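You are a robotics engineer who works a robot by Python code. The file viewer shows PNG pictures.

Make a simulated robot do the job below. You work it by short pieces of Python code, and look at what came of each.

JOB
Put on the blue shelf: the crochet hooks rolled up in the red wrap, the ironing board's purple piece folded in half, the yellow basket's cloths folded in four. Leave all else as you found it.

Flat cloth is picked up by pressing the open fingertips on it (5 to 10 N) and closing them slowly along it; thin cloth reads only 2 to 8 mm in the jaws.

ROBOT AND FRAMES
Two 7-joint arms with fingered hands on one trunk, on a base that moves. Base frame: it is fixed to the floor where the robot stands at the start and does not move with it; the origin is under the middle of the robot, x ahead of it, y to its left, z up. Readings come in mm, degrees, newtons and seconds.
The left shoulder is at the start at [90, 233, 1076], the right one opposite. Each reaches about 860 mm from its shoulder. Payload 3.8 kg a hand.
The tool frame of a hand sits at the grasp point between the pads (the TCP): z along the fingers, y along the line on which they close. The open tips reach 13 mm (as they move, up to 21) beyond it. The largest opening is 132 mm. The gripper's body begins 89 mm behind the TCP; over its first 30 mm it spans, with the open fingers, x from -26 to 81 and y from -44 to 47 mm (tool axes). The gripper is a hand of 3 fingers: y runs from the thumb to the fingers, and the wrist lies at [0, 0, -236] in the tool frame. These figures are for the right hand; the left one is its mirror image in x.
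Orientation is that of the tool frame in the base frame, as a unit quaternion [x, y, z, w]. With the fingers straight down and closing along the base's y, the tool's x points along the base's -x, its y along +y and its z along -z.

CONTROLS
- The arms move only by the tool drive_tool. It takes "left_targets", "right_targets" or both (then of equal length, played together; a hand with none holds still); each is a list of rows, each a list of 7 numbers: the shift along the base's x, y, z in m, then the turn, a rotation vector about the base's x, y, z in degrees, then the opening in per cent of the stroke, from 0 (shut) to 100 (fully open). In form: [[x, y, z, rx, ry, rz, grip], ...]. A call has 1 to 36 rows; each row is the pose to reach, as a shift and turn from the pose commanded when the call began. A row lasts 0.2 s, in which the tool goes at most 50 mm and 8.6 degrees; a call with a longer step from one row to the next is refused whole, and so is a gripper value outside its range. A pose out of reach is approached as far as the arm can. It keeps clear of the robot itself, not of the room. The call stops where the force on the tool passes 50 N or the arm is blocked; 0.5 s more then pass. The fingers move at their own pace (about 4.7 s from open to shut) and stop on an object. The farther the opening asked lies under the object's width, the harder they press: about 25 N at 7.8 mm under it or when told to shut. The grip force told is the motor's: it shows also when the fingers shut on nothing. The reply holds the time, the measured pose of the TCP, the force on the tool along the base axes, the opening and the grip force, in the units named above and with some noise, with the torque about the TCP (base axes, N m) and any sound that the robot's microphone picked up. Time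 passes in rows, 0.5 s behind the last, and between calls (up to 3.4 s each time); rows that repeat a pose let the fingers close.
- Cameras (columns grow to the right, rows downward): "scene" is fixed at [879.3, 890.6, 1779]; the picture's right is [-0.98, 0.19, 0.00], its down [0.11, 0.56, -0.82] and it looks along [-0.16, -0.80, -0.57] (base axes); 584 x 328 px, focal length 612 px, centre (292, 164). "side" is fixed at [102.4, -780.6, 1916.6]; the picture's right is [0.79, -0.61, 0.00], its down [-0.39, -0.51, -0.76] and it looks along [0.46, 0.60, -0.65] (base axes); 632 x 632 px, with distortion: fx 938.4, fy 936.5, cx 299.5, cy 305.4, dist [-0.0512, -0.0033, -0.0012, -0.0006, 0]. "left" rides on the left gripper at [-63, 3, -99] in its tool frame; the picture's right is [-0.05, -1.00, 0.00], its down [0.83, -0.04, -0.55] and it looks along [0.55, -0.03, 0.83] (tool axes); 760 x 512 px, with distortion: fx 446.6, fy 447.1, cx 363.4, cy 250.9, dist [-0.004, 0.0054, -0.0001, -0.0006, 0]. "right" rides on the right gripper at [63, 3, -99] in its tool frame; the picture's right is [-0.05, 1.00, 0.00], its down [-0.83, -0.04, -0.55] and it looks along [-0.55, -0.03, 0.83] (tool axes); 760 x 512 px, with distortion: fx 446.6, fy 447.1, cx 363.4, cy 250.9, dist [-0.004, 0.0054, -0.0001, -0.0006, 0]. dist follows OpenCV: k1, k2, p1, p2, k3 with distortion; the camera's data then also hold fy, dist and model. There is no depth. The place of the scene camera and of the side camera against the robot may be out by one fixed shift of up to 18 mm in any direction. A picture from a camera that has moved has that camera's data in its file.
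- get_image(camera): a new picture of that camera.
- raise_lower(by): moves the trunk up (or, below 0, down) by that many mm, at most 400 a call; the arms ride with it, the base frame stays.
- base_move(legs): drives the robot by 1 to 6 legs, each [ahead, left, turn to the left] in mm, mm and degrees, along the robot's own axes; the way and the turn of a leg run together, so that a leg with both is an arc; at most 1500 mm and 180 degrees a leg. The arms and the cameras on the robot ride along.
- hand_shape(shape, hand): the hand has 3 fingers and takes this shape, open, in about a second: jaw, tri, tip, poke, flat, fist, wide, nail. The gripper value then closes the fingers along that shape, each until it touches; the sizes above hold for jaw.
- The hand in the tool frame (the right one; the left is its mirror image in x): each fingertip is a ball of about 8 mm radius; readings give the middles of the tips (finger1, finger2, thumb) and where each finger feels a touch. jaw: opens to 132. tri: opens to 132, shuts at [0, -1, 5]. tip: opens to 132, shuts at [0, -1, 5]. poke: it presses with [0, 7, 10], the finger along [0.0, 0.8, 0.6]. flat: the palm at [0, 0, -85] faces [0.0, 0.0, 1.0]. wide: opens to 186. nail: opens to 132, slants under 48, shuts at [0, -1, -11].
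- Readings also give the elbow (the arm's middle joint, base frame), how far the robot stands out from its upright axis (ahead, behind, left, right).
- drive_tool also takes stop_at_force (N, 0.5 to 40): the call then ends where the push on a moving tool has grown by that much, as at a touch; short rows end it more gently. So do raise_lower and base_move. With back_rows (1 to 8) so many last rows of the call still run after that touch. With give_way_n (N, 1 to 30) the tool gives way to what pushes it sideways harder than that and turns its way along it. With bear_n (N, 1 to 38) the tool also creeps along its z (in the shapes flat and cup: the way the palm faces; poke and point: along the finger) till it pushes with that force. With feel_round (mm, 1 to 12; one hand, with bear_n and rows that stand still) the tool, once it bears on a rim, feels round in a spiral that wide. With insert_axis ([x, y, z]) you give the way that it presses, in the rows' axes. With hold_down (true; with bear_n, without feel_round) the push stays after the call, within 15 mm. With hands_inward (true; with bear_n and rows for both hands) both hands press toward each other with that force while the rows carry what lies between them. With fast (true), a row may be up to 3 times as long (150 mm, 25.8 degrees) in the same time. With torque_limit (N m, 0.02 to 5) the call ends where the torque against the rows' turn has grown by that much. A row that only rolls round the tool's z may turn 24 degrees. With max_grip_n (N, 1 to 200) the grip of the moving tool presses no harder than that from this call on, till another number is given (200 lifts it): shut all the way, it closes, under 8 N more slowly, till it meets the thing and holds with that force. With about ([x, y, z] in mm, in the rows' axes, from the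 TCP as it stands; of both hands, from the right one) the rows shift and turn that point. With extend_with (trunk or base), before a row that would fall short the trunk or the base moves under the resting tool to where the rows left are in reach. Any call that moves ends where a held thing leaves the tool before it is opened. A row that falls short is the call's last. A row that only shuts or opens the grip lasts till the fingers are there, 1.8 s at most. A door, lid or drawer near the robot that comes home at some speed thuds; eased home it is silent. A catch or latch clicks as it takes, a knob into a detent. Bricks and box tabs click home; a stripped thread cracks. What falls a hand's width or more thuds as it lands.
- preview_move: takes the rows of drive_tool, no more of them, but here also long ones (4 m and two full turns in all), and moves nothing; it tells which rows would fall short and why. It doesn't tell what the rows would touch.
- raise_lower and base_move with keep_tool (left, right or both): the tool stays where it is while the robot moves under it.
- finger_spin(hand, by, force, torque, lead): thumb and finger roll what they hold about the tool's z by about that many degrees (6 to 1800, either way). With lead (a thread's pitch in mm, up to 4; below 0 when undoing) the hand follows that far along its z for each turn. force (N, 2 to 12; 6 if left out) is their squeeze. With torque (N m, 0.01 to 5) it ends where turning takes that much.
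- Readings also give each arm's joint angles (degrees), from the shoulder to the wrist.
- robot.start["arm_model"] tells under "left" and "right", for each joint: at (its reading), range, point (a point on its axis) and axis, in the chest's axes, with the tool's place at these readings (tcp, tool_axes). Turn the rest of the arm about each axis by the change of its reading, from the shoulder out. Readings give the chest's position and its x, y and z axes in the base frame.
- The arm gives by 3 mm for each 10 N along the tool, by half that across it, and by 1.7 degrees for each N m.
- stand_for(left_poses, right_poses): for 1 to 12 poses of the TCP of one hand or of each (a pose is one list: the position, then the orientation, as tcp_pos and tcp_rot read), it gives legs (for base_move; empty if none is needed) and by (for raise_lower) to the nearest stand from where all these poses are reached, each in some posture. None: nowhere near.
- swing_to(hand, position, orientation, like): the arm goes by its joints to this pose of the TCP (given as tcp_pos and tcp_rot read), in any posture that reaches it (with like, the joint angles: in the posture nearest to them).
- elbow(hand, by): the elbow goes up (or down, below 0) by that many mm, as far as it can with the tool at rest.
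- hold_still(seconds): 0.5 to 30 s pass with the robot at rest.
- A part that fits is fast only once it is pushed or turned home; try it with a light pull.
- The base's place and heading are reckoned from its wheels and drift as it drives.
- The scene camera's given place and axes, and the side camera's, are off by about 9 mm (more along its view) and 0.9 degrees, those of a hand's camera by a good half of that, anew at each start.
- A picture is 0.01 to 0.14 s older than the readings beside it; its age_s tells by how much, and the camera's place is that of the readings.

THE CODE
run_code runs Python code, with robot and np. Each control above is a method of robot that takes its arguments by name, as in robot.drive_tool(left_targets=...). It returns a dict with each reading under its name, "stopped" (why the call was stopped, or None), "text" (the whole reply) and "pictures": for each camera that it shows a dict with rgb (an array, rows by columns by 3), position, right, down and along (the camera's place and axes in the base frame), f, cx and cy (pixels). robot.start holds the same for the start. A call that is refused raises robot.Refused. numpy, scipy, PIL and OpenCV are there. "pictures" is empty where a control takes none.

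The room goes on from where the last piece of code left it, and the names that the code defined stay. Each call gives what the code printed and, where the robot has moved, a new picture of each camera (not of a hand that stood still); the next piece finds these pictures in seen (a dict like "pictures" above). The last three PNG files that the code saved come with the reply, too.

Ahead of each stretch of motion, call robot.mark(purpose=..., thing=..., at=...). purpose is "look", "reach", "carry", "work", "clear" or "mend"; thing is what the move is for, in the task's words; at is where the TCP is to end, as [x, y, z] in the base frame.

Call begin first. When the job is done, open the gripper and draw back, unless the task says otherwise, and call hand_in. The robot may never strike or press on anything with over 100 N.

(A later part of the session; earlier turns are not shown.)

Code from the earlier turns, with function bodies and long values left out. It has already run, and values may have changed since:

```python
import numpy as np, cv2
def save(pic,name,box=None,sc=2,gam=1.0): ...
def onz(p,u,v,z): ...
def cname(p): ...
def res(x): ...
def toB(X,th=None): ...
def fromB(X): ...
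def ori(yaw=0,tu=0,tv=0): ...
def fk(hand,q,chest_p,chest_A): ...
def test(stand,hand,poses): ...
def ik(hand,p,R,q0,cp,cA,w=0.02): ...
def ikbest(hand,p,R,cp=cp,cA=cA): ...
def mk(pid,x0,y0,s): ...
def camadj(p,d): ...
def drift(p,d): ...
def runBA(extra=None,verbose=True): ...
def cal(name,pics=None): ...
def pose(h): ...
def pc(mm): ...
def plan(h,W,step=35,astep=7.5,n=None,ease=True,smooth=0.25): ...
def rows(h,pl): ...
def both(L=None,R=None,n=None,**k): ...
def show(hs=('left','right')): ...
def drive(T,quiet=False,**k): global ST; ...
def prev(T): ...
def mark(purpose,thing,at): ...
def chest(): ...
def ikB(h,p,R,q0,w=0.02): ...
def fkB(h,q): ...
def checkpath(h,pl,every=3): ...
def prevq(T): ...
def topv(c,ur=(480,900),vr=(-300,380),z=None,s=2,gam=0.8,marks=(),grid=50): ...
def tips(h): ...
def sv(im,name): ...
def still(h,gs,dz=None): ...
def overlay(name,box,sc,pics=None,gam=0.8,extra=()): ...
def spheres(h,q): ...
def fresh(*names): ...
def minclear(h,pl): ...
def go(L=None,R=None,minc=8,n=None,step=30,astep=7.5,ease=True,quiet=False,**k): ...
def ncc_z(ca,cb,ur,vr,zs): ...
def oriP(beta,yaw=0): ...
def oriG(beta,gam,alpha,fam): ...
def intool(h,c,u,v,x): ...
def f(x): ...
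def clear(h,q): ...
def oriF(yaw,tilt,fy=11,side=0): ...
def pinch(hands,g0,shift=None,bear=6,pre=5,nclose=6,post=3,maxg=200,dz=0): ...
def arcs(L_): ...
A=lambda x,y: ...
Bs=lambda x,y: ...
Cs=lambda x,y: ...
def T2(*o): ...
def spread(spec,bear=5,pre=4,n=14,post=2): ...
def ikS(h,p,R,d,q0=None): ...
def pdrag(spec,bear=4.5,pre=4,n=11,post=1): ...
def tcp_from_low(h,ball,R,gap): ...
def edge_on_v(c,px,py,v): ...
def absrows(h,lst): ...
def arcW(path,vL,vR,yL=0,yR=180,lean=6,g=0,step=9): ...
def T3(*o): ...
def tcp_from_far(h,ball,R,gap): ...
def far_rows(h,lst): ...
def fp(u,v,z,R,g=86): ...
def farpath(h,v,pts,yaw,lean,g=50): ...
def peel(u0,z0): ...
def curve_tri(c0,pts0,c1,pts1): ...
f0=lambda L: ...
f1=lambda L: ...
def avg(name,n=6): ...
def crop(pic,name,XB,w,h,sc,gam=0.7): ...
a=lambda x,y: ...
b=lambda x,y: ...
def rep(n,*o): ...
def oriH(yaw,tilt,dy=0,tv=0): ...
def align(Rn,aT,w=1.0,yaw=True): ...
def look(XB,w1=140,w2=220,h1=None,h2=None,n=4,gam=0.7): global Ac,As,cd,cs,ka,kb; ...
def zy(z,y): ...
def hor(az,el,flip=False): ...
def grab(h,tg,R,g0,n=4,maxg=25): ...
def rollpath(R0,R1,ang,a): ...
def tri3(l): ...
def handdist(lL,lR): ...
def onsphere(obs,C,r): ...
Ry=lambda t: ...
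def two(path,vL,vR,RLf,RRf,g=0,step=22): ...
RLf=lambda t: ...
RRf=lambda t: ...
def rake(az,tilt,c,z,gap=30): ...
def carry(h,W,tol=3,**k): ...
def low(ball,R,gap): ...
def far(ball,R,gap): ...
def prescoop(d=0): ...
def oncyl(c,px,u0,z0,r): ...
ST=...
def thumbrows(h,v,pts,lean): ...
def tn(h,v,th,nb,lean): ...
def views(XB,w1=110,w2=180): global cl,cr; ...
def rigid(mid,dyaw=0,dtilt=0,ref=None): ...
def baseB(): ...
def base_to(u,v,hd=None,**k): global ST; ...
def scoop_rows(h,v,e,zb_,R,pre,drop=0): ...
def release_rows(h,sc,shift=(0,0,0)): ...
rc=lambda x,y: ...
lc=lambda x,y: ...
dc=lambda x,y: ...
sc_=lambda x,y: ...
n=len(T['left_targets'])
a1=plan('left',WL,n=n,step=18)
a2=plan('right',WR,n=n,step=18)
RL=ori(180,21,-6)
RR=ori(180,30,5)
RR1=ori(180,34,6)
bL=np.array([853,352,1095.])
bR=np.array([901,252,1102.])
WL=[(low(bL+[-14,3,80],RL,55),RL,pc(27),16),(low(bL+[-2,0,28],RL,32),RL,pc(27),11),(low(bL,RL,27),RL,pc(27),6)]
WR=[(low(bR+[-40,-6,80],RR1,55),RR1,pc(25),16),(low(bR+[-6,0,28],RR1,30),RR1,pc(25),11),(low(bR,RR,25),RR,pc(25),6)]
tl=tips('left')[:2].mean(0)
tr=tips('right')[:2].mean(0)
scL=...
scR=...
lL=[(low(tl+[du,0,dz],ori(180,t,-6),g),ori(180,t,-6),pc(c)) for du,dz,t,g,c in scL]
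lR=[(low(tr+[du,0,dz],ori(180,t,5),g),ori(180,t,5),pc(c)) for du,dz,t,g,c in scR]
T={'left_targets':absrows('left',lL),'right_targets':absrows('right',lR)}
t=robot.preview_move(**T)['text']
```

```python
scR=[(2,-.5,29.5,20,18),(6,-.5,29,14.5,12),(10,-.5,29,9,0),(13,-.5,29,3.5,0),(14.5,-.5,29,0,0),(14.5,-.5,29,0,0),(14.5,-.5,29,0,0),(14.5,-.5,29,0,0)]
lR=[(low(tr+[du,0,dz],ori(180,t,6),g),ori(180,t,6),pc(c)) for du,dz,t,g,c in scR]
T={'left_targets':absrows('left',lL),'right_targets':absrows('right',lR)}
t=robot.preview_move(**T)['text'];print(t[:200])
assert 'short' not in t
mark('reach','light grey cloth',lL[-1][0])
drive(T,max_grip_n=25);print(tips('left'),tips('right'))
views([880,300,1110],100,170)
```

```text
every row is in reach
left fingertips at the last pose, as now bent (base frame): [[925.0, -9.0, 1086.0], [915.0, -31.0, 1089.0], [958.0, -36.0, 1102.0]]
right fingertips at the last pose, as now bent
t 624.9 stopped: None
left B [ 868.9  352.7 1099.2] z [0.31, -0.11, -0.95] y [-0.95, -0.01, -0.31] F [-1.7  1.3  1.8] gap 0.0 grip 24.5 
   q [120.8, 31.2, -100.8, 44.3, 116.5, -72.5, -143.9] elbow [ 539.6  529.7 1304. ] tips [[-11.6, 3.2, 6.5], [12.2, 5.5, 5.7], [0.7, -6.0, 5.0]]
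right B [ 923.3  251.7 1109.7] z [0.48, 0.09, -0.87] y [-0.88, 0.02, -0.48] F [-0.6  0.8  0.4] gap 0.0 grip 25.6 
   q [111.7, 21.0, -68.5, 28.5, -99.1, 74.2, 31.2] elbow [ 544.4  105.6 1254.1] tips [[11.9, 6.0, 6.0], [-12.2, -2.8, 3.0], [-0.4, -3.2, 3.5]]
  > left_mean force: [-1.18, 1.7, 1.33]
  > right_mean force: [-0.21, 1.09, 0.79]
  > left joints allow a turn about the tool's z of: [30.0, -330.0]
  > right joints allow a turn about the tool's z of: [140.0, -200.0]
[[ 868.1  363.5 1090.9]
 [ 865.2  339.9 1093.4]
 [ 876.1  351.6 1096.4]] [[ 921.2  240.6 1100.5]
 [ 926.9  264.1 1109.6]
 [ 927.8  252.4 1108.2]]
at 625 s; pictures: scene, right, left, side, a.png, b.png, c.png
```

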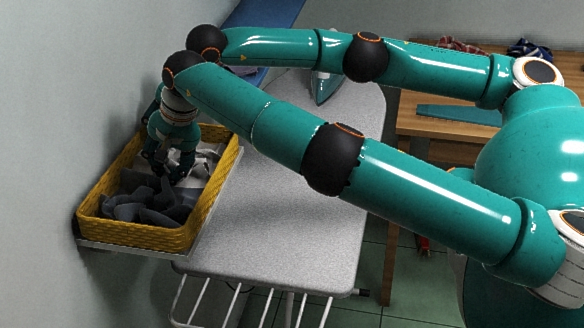

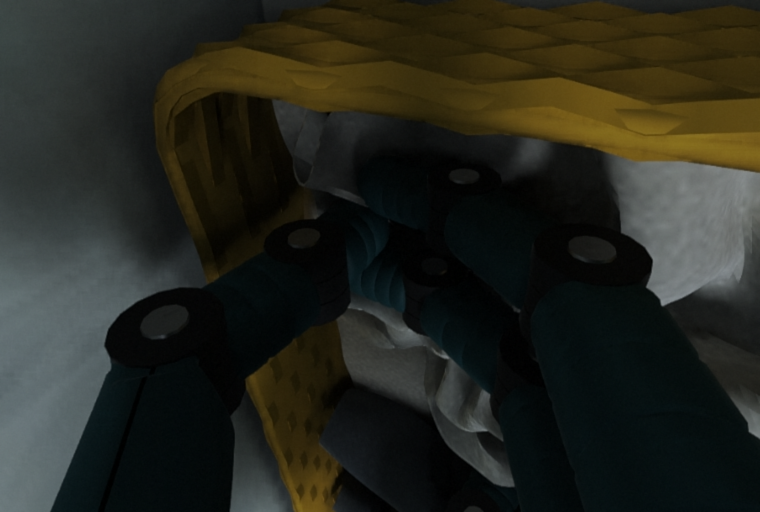

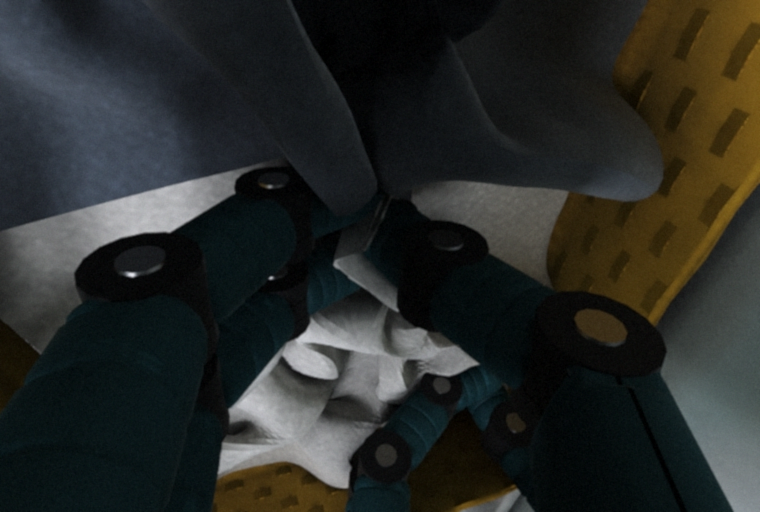

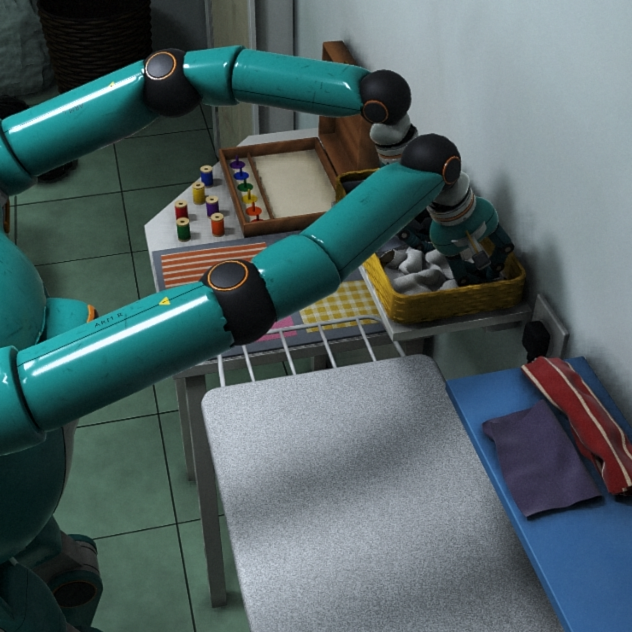

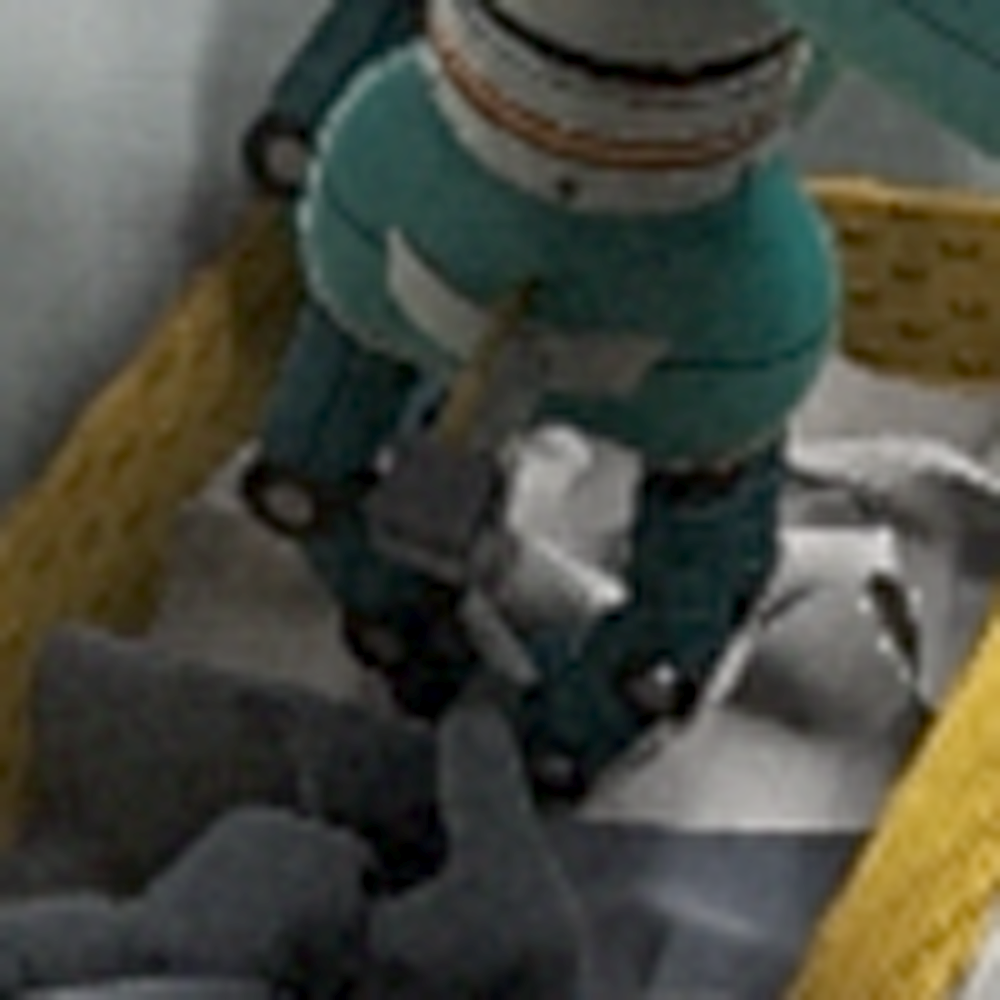

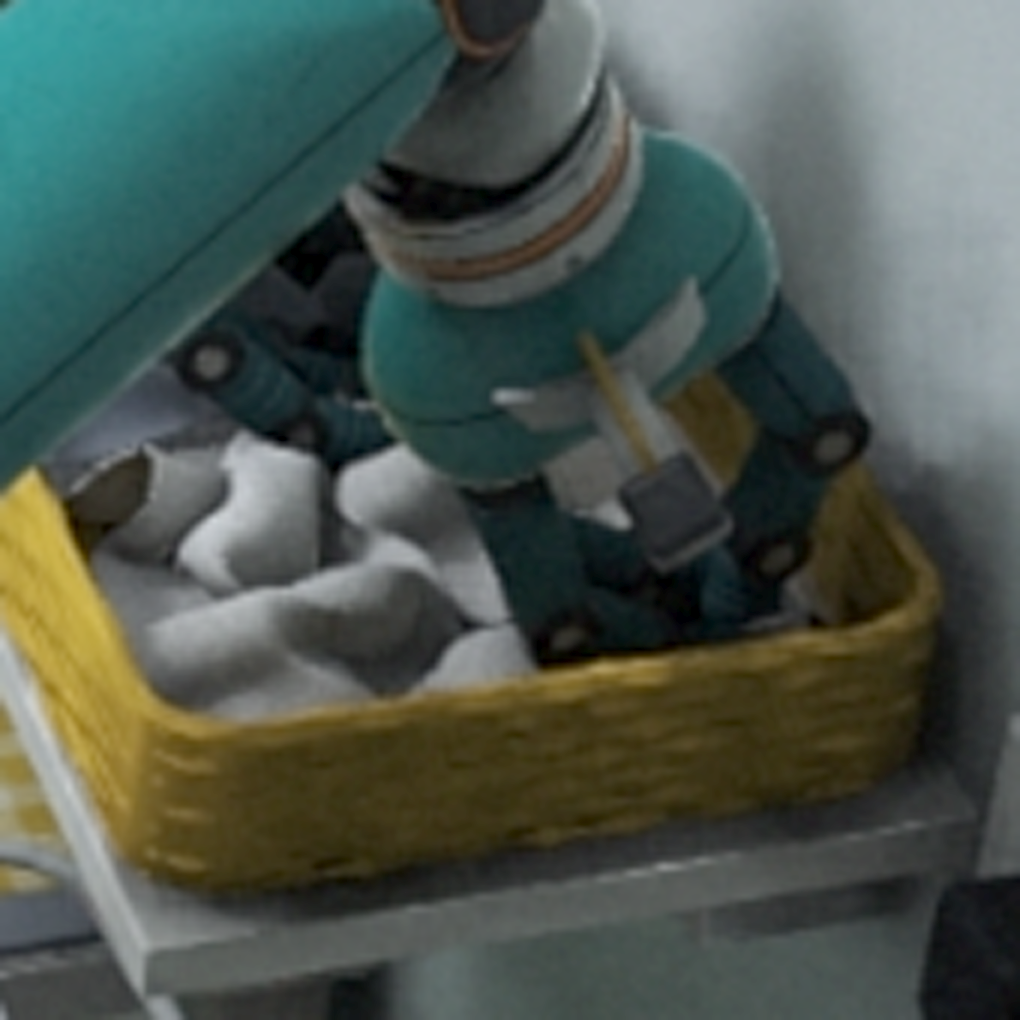

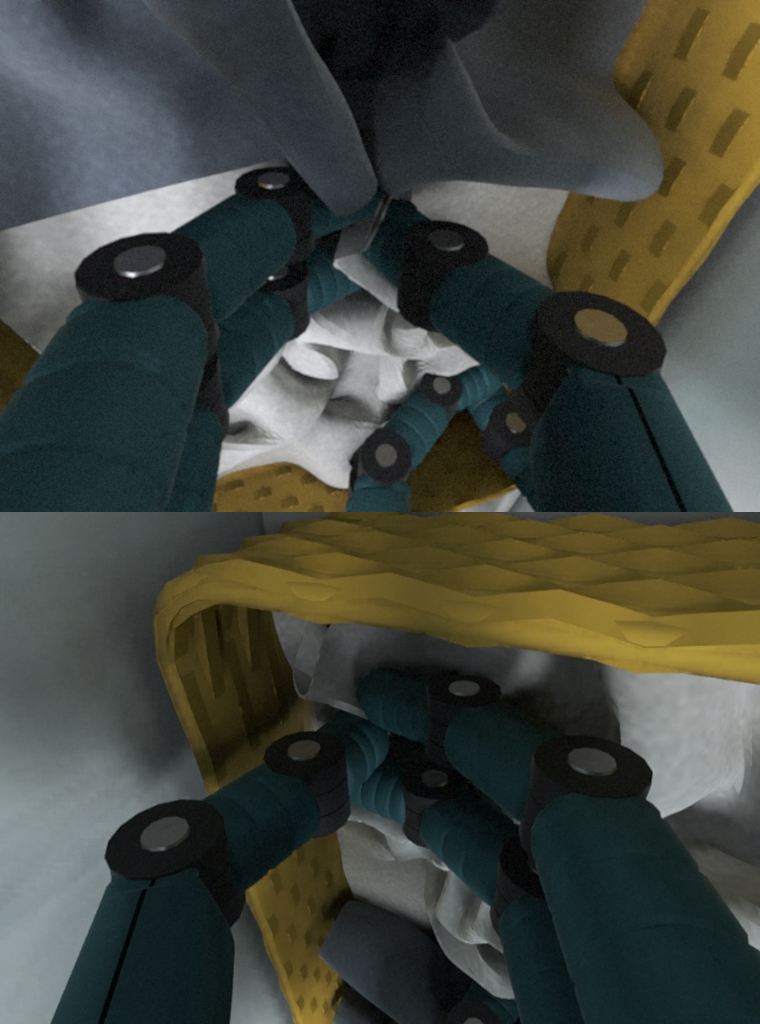

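```python
pL,RL=pose('left');pR,RR=pose('right')
WL=[(pL+[-2,-4,15],RL,0,7),(pL+[-12,-20,60],ori(180,26,-6),0,14),(pL+[-35,-28,130],ori(180,34,-6),0,18)]
WR=[(pR+[-8,0,16],ori(180,33,6),pc(20),7),(pR+[-40,-15,75],ori(180,40,8),pc(40),16),(np.array([800,170,1225]),ori(180,42,14),pc(55),22)]
mark('carry','light grey cloth',WL[-1][0])
T=both(L=WL,R=WR,step=18);n=len(T['left_targets']);a1=plan('left',WL,n=n,step=18);a2=plan('right',WR,n=n,step=18)
print(n,handdist(list(zip(a1[0],a1[1])),list(zip(a2[0],a2[1]))))
t=robot.preview_move(**T)['text'];print(t[:200]);assert 'short' not in t
drive(T)
views([840,320,1160],130,220)
```

```text
14 ([64, 63, 62, 61, 61, 61, 62, 63, 69, 76, 86, 99, 112, 119], array([ 137.,   40., -103.,   66.,  108.,  -66., -126.]), array([ 108.,   62.,  -61.,   94., -100.,   75.,   60.]))
every row is in reach
left fingertips at the last pose, as now bent (base frame): [[900.0, -28.0, 1221.0], [888.0, -49.0, 1222.0], [901.0, -42.0, 1228.0]]
right fingertips at the last pose, as now ben
t 628.4 stopped: None
left B [ 834.1  323.9 1228.5] z [0.56, -0.1, -0.82] y [-0.83, -0.03, -0.56] F [-2.7  2.   0.8] gap 0.0 grip 25.0 
   q [138.5, 39.8, -105.8, 66.4, 110.3, -64.7, -126.3] elbow [ 488.1  555.  1396. ] tips [[-11.6, 3.2, 6.5], [12.2, 5.5, 5.7], [0.7, -6.0, 5.0]]
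right B [ 799.6  169.8 1225.5] z [0.66, 0.22, -0.72] y [-0.74, 0.08, -0.66] F [-0.3  0.4  0.1] gap 54.1 grip 0.0 
   q [108.4, 62.0, -61.1, 94.7, -100.1, 75.3, 59.7] elbow [ 482.6 -111.5 1288.9] tips [[12.4, 35.3, 4.4], [-12.2, 35.4, 5.4], [0.1, -35.8, 4.1]]
  > left joints allow a turn about the tool's z of: [40.0, -310.0]
  > right joints allow a turn about the tool's z of: [110.0, -230.0]
at 629 s; pictures: scene, right, left, side, a.png, b.png, c.png
```

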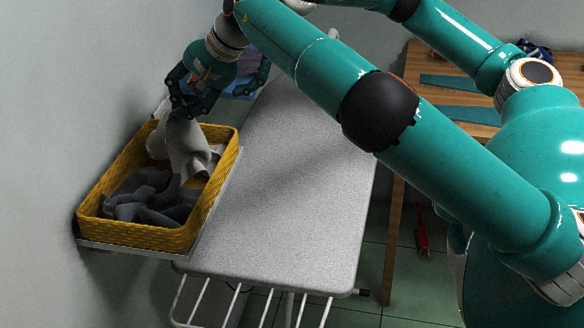

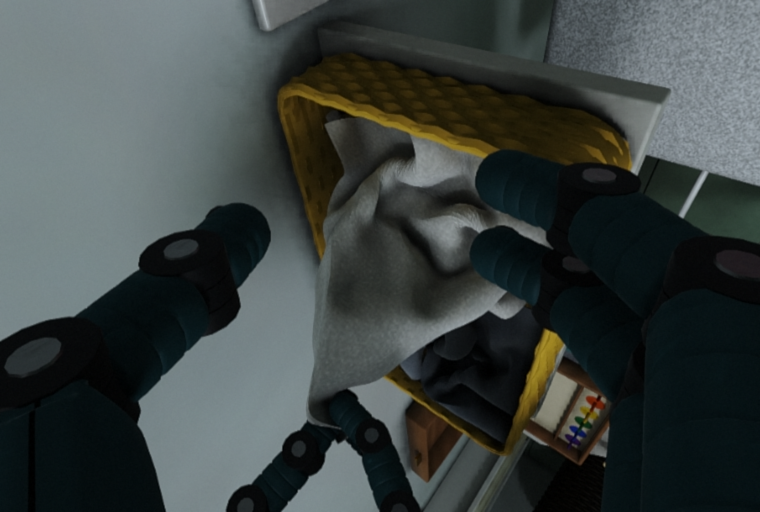

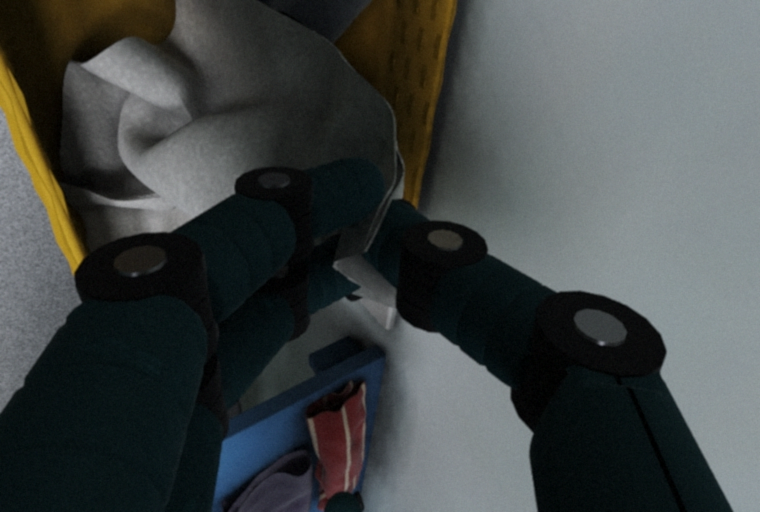

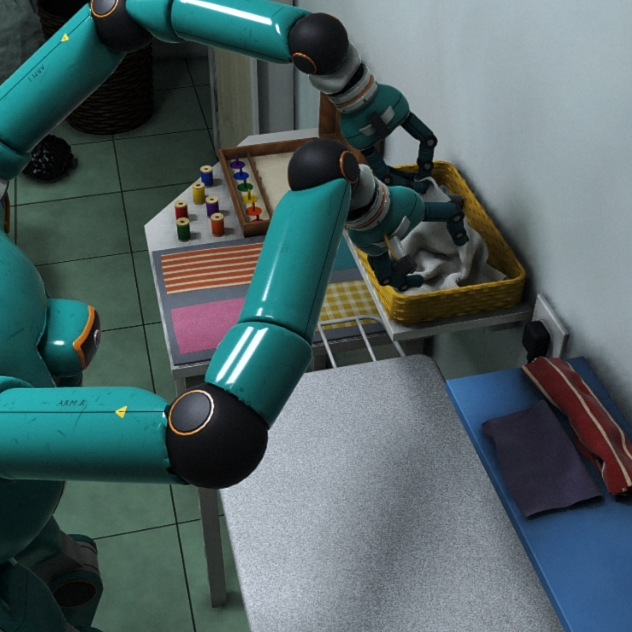

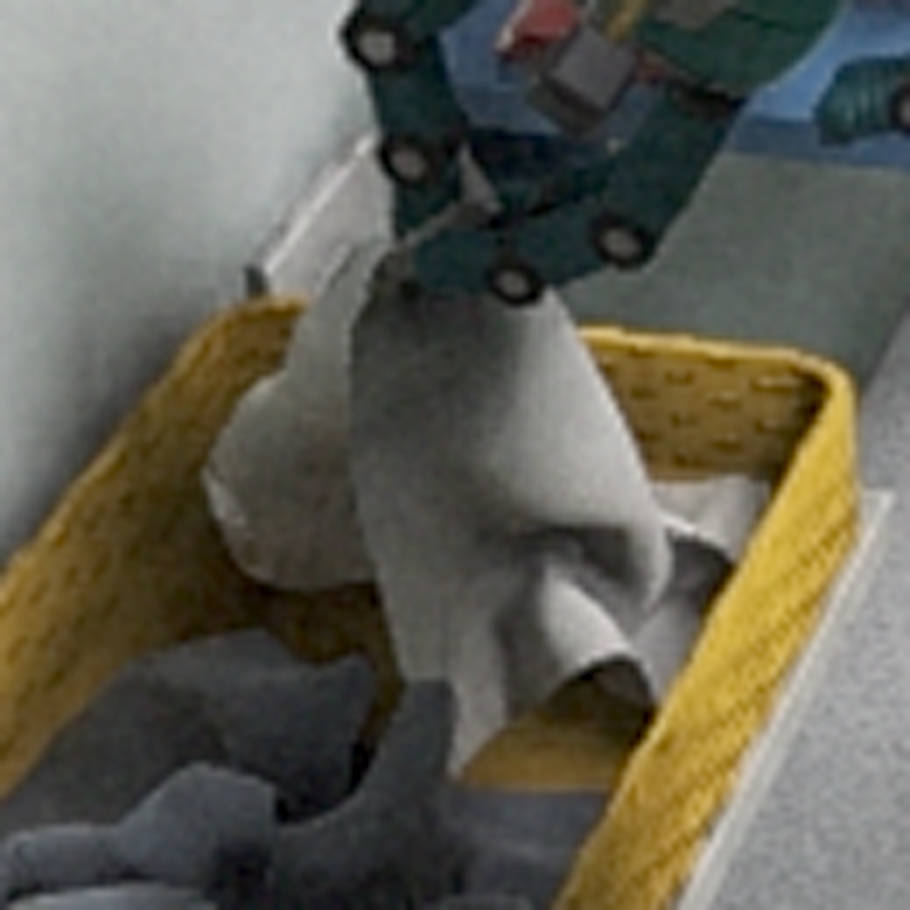

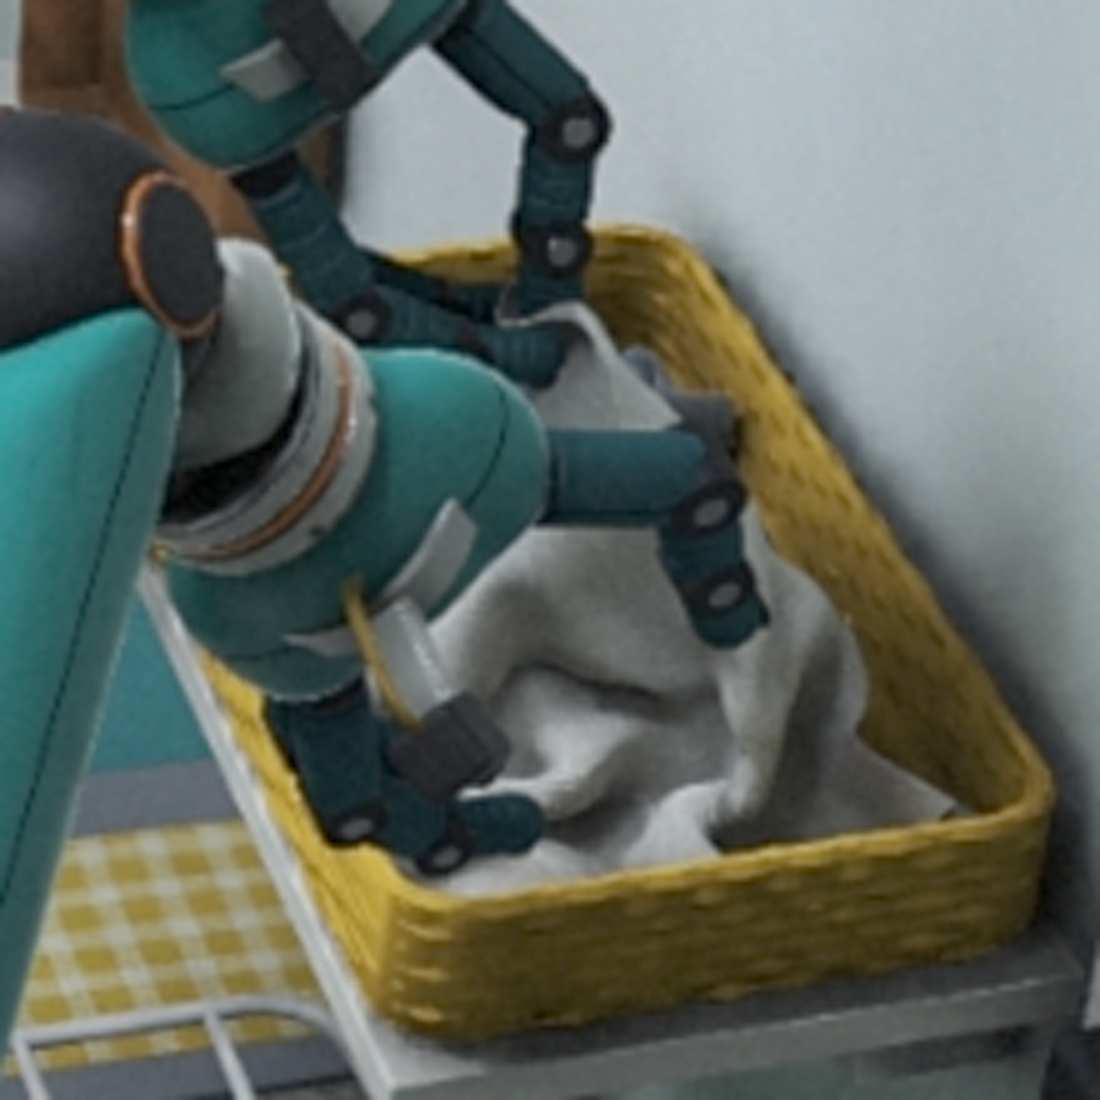

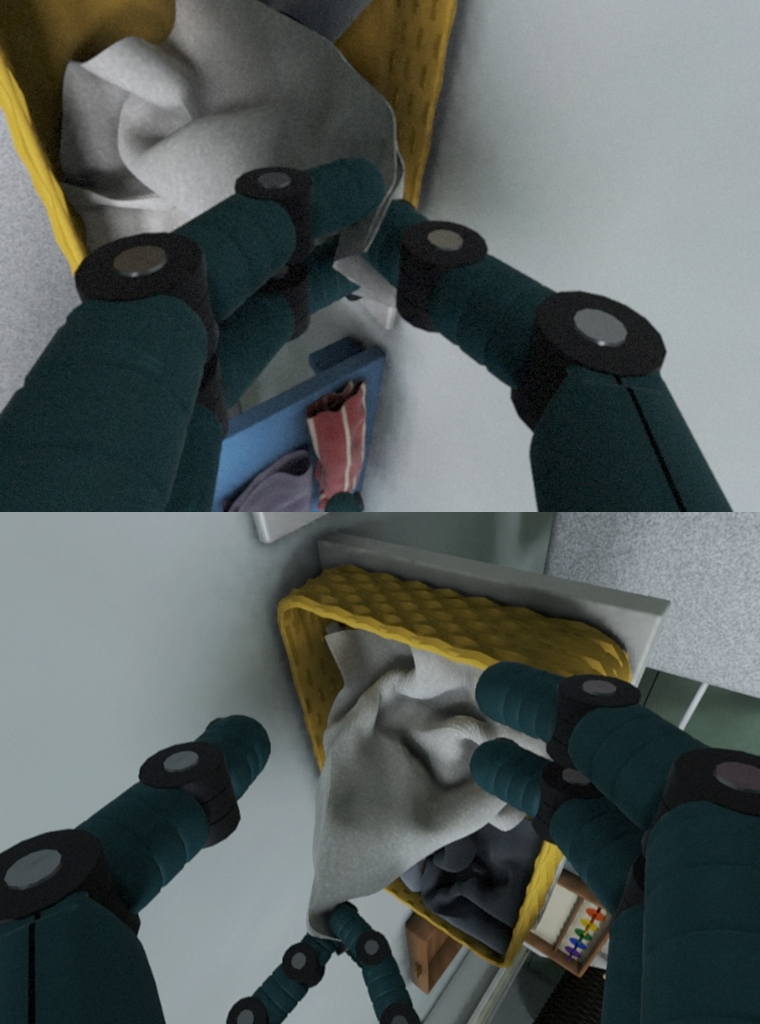

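```python
bu,bv,_=baseB();tg=np.array([85-bu,-20-bv,0])
RG=hor(62,-18,True)
WL=[(np.array([822,318,1300]),ori(180,42,-6),0,24),(np.array([800,322,1375]),ori(180,48,-6),0,24),(np.array([630,15,1385])-tg,ori(180,48,-6),0,20)]
WR=[(np.array([740,165,1215]),None,pc(55),22),(np.array([560,-130,1150])-tg,RG,pc(55),22)]
T=both(L=WL,R=WR,step=24);n=len(T['left_targets']);a1=plan('left',WL,n=n,step=24);a2=plan('right',WR,n=n,step=24)
print(n,handdist(list(zip(a1[0],a1[1])),list(zip(a2[0],a2[1]))),minclear('right',a2))
t=robot.preview_move(**T)['text'];print(t[:300])
print(RG.as_matrix().round(2), np.degrees((RG*pose('right')[1].inv()).magnitude()))
RG2=hor(62,-18,False);print(np.degrees((RG2*pose('right')[1].inv()).magnitude()))
```

```text
23 ([118, 119, 124, 127, 124, 122, 122, 124, 129, 136, 145, 155, 166, 177, 188, 196, 203, 209, 216, 222, 223, 220, 219], array([ 158.,   49., -105.,   81.,  106.,  -70., -117.]), array([ 136.,   88., -130.,  123., -142.,  -15.,  -26.])) ((72, 'fing', 'basket', 6), 0.0)
every row is in reach
left fingertips at the last pose, as now bent (base frame): [[819.0, 15.0, 1378.0], [807.0, -6.0, 1379.0], [819.0, 3.0, 1386.0]]
right fingertips at the last pose, as now bent (base frame): [[718.0, -121.0, 1160.0], [712.0, -125.0, 1137.0], [670.0, -68.0, 1149.0]]
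[[ 0.1  0.9  0.5]
 [ 0.3 -0.5  0.8]
 [ 0.9  0.  -0.3]] 136.68068124281464
64.64304862540331
at 629 s; pictures: scene, side
```

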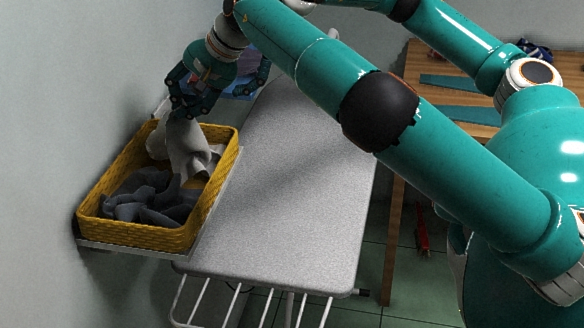

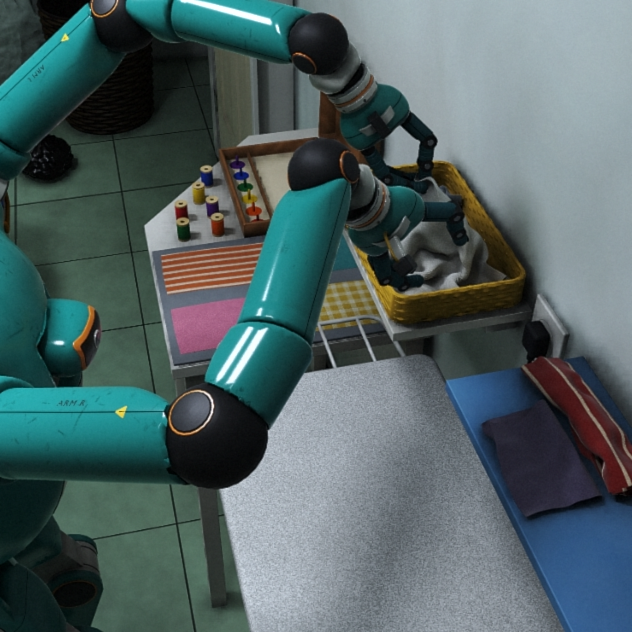

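```python
for az,el in((62,-18),(45,-20),(35,-20),(75,-10)):
    RG=hor(az,el,False)
    WR=[(np.array([740,165,1215]),None,pc(55),22),(np.array([560,-115,1165])-tg,RG,pc(55),22)]
    a2=plan('right',WR,n=18,step=24);q=np.array(ST['right_joint angles']);Q=[]
    for p_,R_ in zip(a2[0],a2[1]): q,e=ikB('right',p_,R_,q);Q.append(q)
    print(az,el,np.round(Q[8]),np.round(Q[13]),np.round(q),round(e,1))
```

```text
62 -18 [ 97.  77. -53. 115. -88.  62.  75.] [ 81.  84. -47. 121. -77.  40.  79.] [ 69.  84. -44. 123. -68.  25.  76.] 0.0
45 -20 [ 98.  77. -54. 119. -96.  64.  86.] [  85.   84.  -49.  129. -102.   45.  111.] [  73.   83.  -44.  135. -120.   35.  135.] 0.0
35 -20 [  99.   77.  -54.  121. -101.   65.   92.] [  86.   81.  -49.  133. -115.   52.  126.] [  75.   78.  -43.  140. -133.   52.  152.] 0.0
75 -10 [ 93.  78. -51. 113. -81.  59.  66.] [ 72.  80. -40. 113. -57.  41.  53.] [ 57.  73. -30. 112. -44.  37.  42.] 0.0
at 629 s; pictures: none, as the robot has not moved
```

```python
RG=hor(62,-18,False)
WR=[(np.array([740,165,1215]),None,pc(55),22),(np.array([565,-115,1165])-tg,RG,pc(55),22)]
mark('carry','light grey cloth',WL[-1][0]+tg)
go(L=WL,R=WR,step=24)
base_to(85,-20);show()
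views([630,15,1230],170,300)
```

```text
left clear (93, 'fing', 'basket', 0) ikerr 0.0
right clear (73, 'fing', 'basket', 4) ikerr 0.0
t 632.1 stopped: None
left B [ 740.9  332.  1384.9] z [0.74, -0.09, -0.67] y [-0.67, -0.04, -0.74] F [-3.   2.2  1.1] gap 0.0 grip 25.3 
   q [153.3, 50.1, -98.8, 80.8, 102.3, -73.0, -116.7] elbow [ 413.6  597.6 1460. ] tips [[-11.6, 3.2, 6.5], [12.2, 5.5, 5.7], [0.7, -6.0, 5.0]]
right B [ 676.   202.1 1165. ] z [0.45, 0.84, -0.31] y [-0.88, 0.47, 0.01] F [-0.5  1.1 -0.1] gap 54.1 grip 0.1 
   q [68.8, 82.5, -44.0, 121.9, -68.6, 25.4, 75.9] elbow [ 379.8 -223.6 1197.9] tips [[12.4, 35.3, 4.4], [-12.2, 35.4, 5.4], [0.6, -37.3, 4.4]]
  > left joints allow a turn about the tool's z of: [50.0, -290.0]
  > right joints allow a turn about the tool's z of: [220.0, -250.0]
base [ 81.5 -18.9  -0.5] None
t 635.4 stopped: None
left B [ 630.1   10.3 1385.1] z [0.74, -0.09, -0.67] y [-0.67, -0.04, -0.74] F [-3.3  2.   0.9] gap 0.0 grip 24.4 
   q [153.4, 50.0, -98.8, 80.7, 102.3, -73.0, -116.7] elbow [ 301.3  276.4 1459.9] tips [[-11.6, 3.2, 6.5], [12.2, 5.5, 5.7], [0.7, -6.0, 5.0]]
right B [ 566.2 -119.8 1164.8] z [0.45, 0.84, -0.31] y [-0.88, 0.47, 0.01] F [-0.4  1.   0. ] gap 54.1 grip 0.1 
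   q [68.8, 82.5, -44.0, 121.8, -68.5, 25.5, 75.8] elbow [ 270.  -545.5 1198.1] tips [[12.4, 35.3, 4.4], [-12.2, 35.4, 5.4], [0.6, -37.3, 4.4]]
at 637 s; pictures: scene, right, left, side, a.png, b.png, c.png
```

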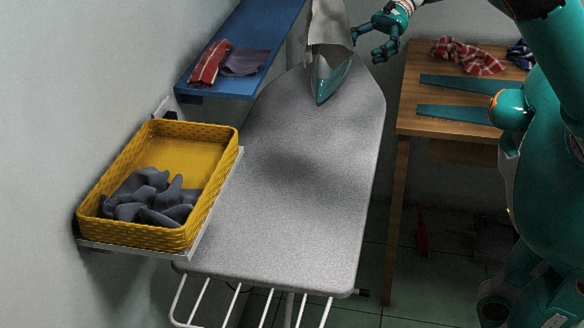

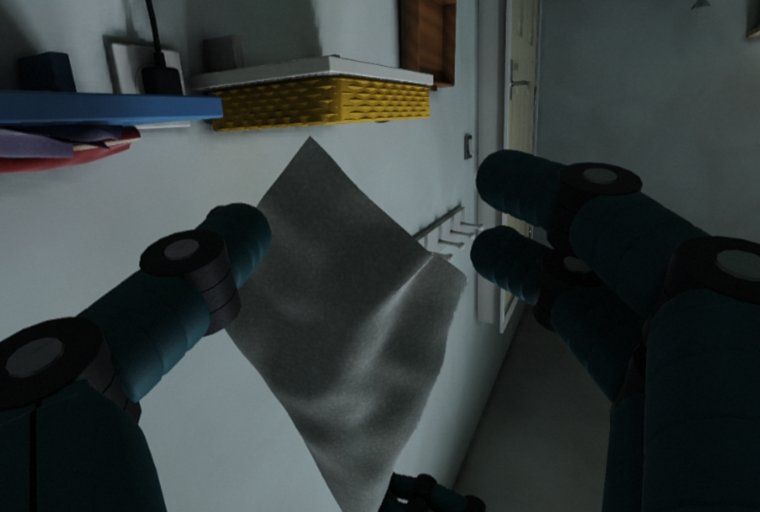

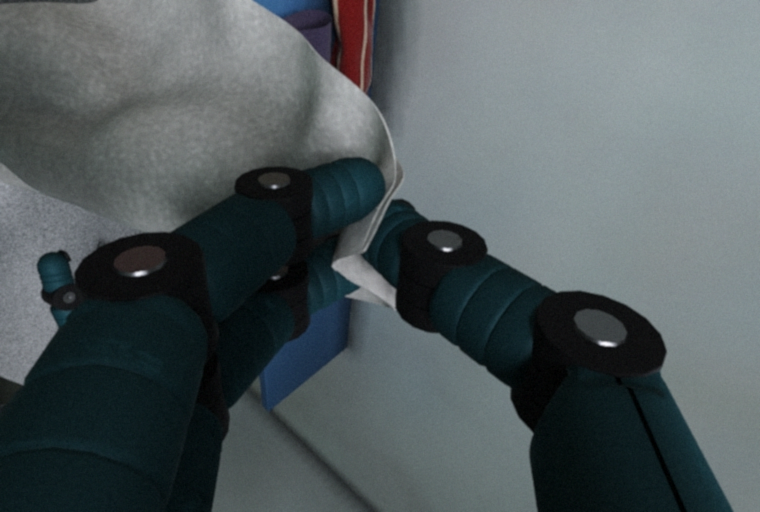

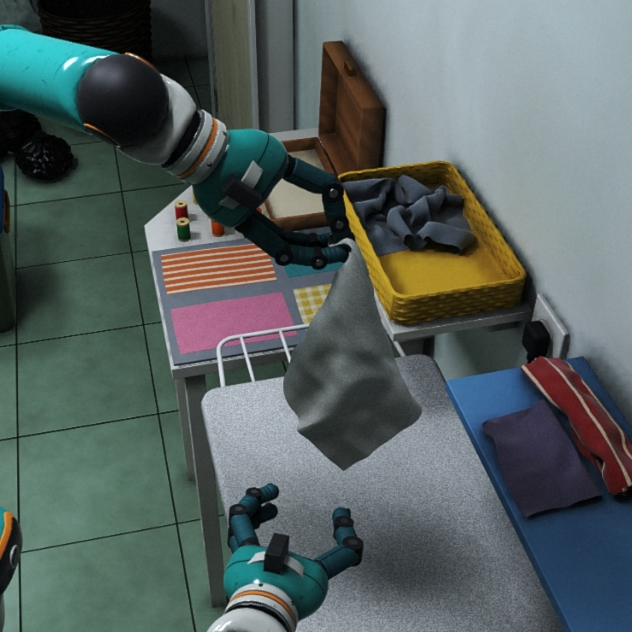

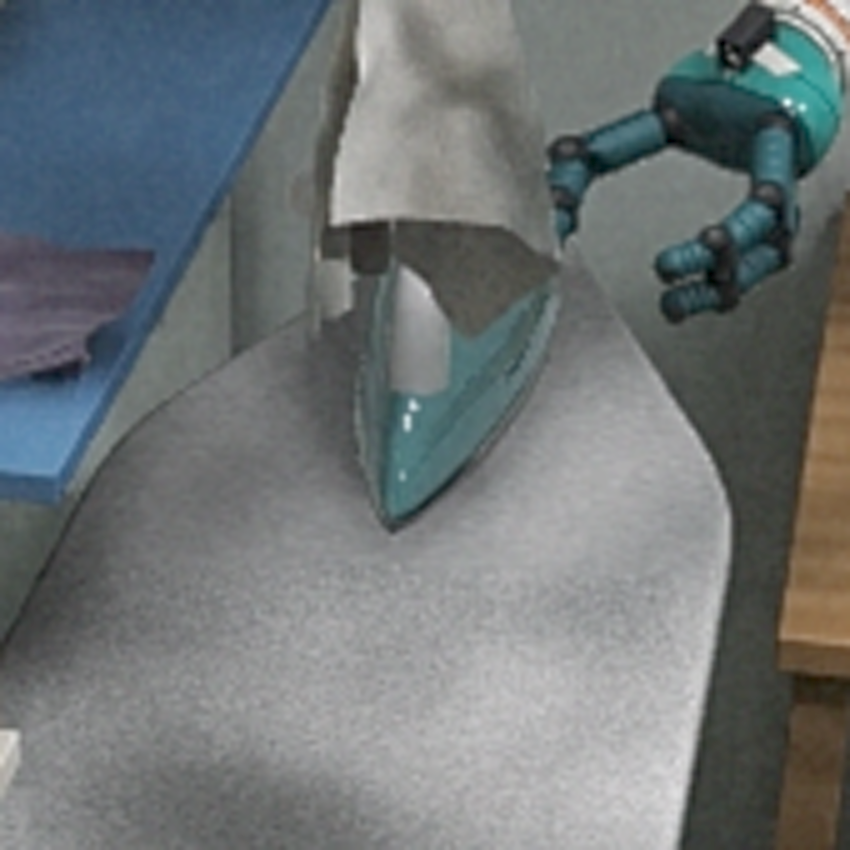

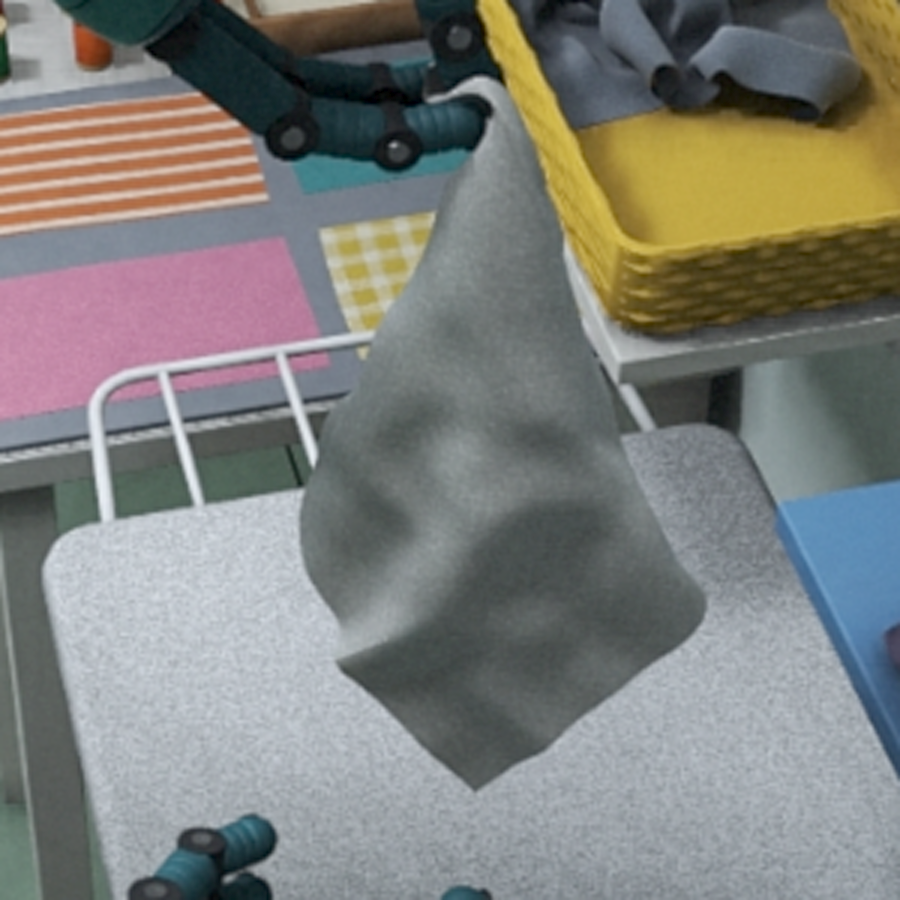

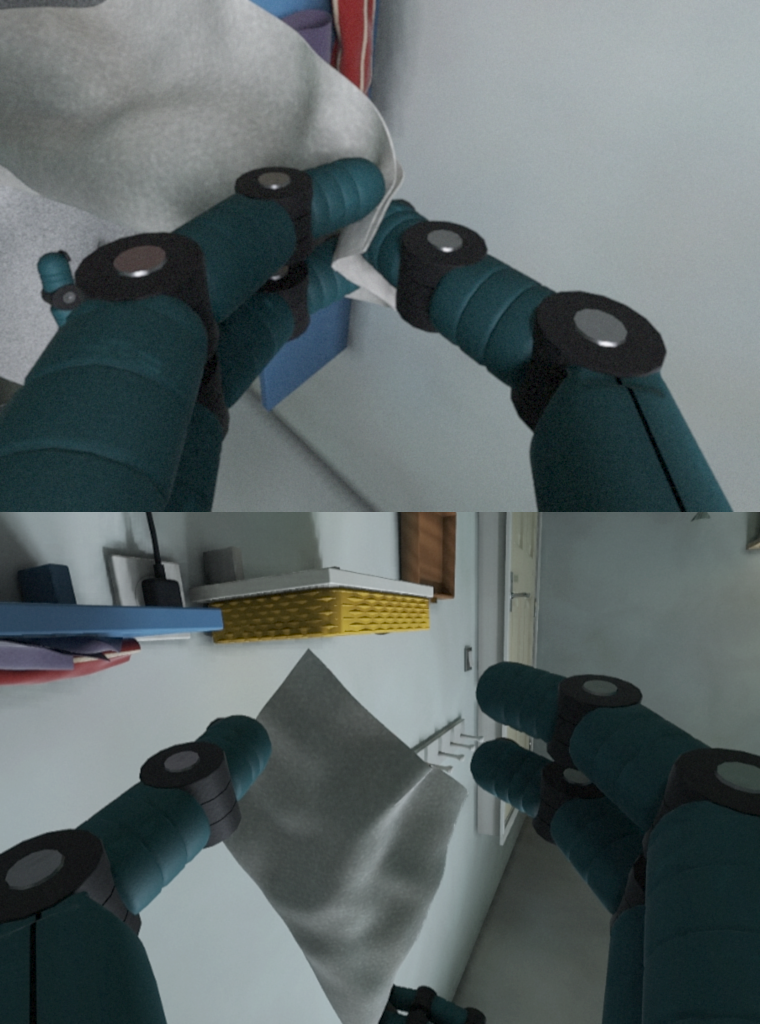

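```python
look(np.array([630,15,1230]),w1=170,w2=300,n=3)
P=fresh('right','left');cr=cal('right',P);cl=cal('left',P)
save(cr,'c.png',box=(180,100,520,512),sc=2.4,gam=0.55)
print('tip',T3((cr,309,137),b(476,790)),T3(a(470,340),b(476,790)),T3(a(470,340),(cr,309,137)))
print('kink',T3((cr,432,253),b(338,662)),T3(a(560,268),b(338,662)))
print(pose('left')[0])
```

```text
tip (array([ 620.3,  -63.8, 1142.1]), [0.7, 0.7]) (array([ 620.6,  -62. , 1140.5]), [0.4, 0.4]) (array([ 621.4,  -62.4, 1141.2]), [0.9, 0.9])
kink (array([ 577. ,  -40.2, 1194.1]), [1.0, 1.0]) (array([ 578.1,  -37. , 1191.2]), [1.4, 1.4])
[ 630.1   10.3 1385.1]
at 638 s; pictures: a.png, b.png, c.png
```

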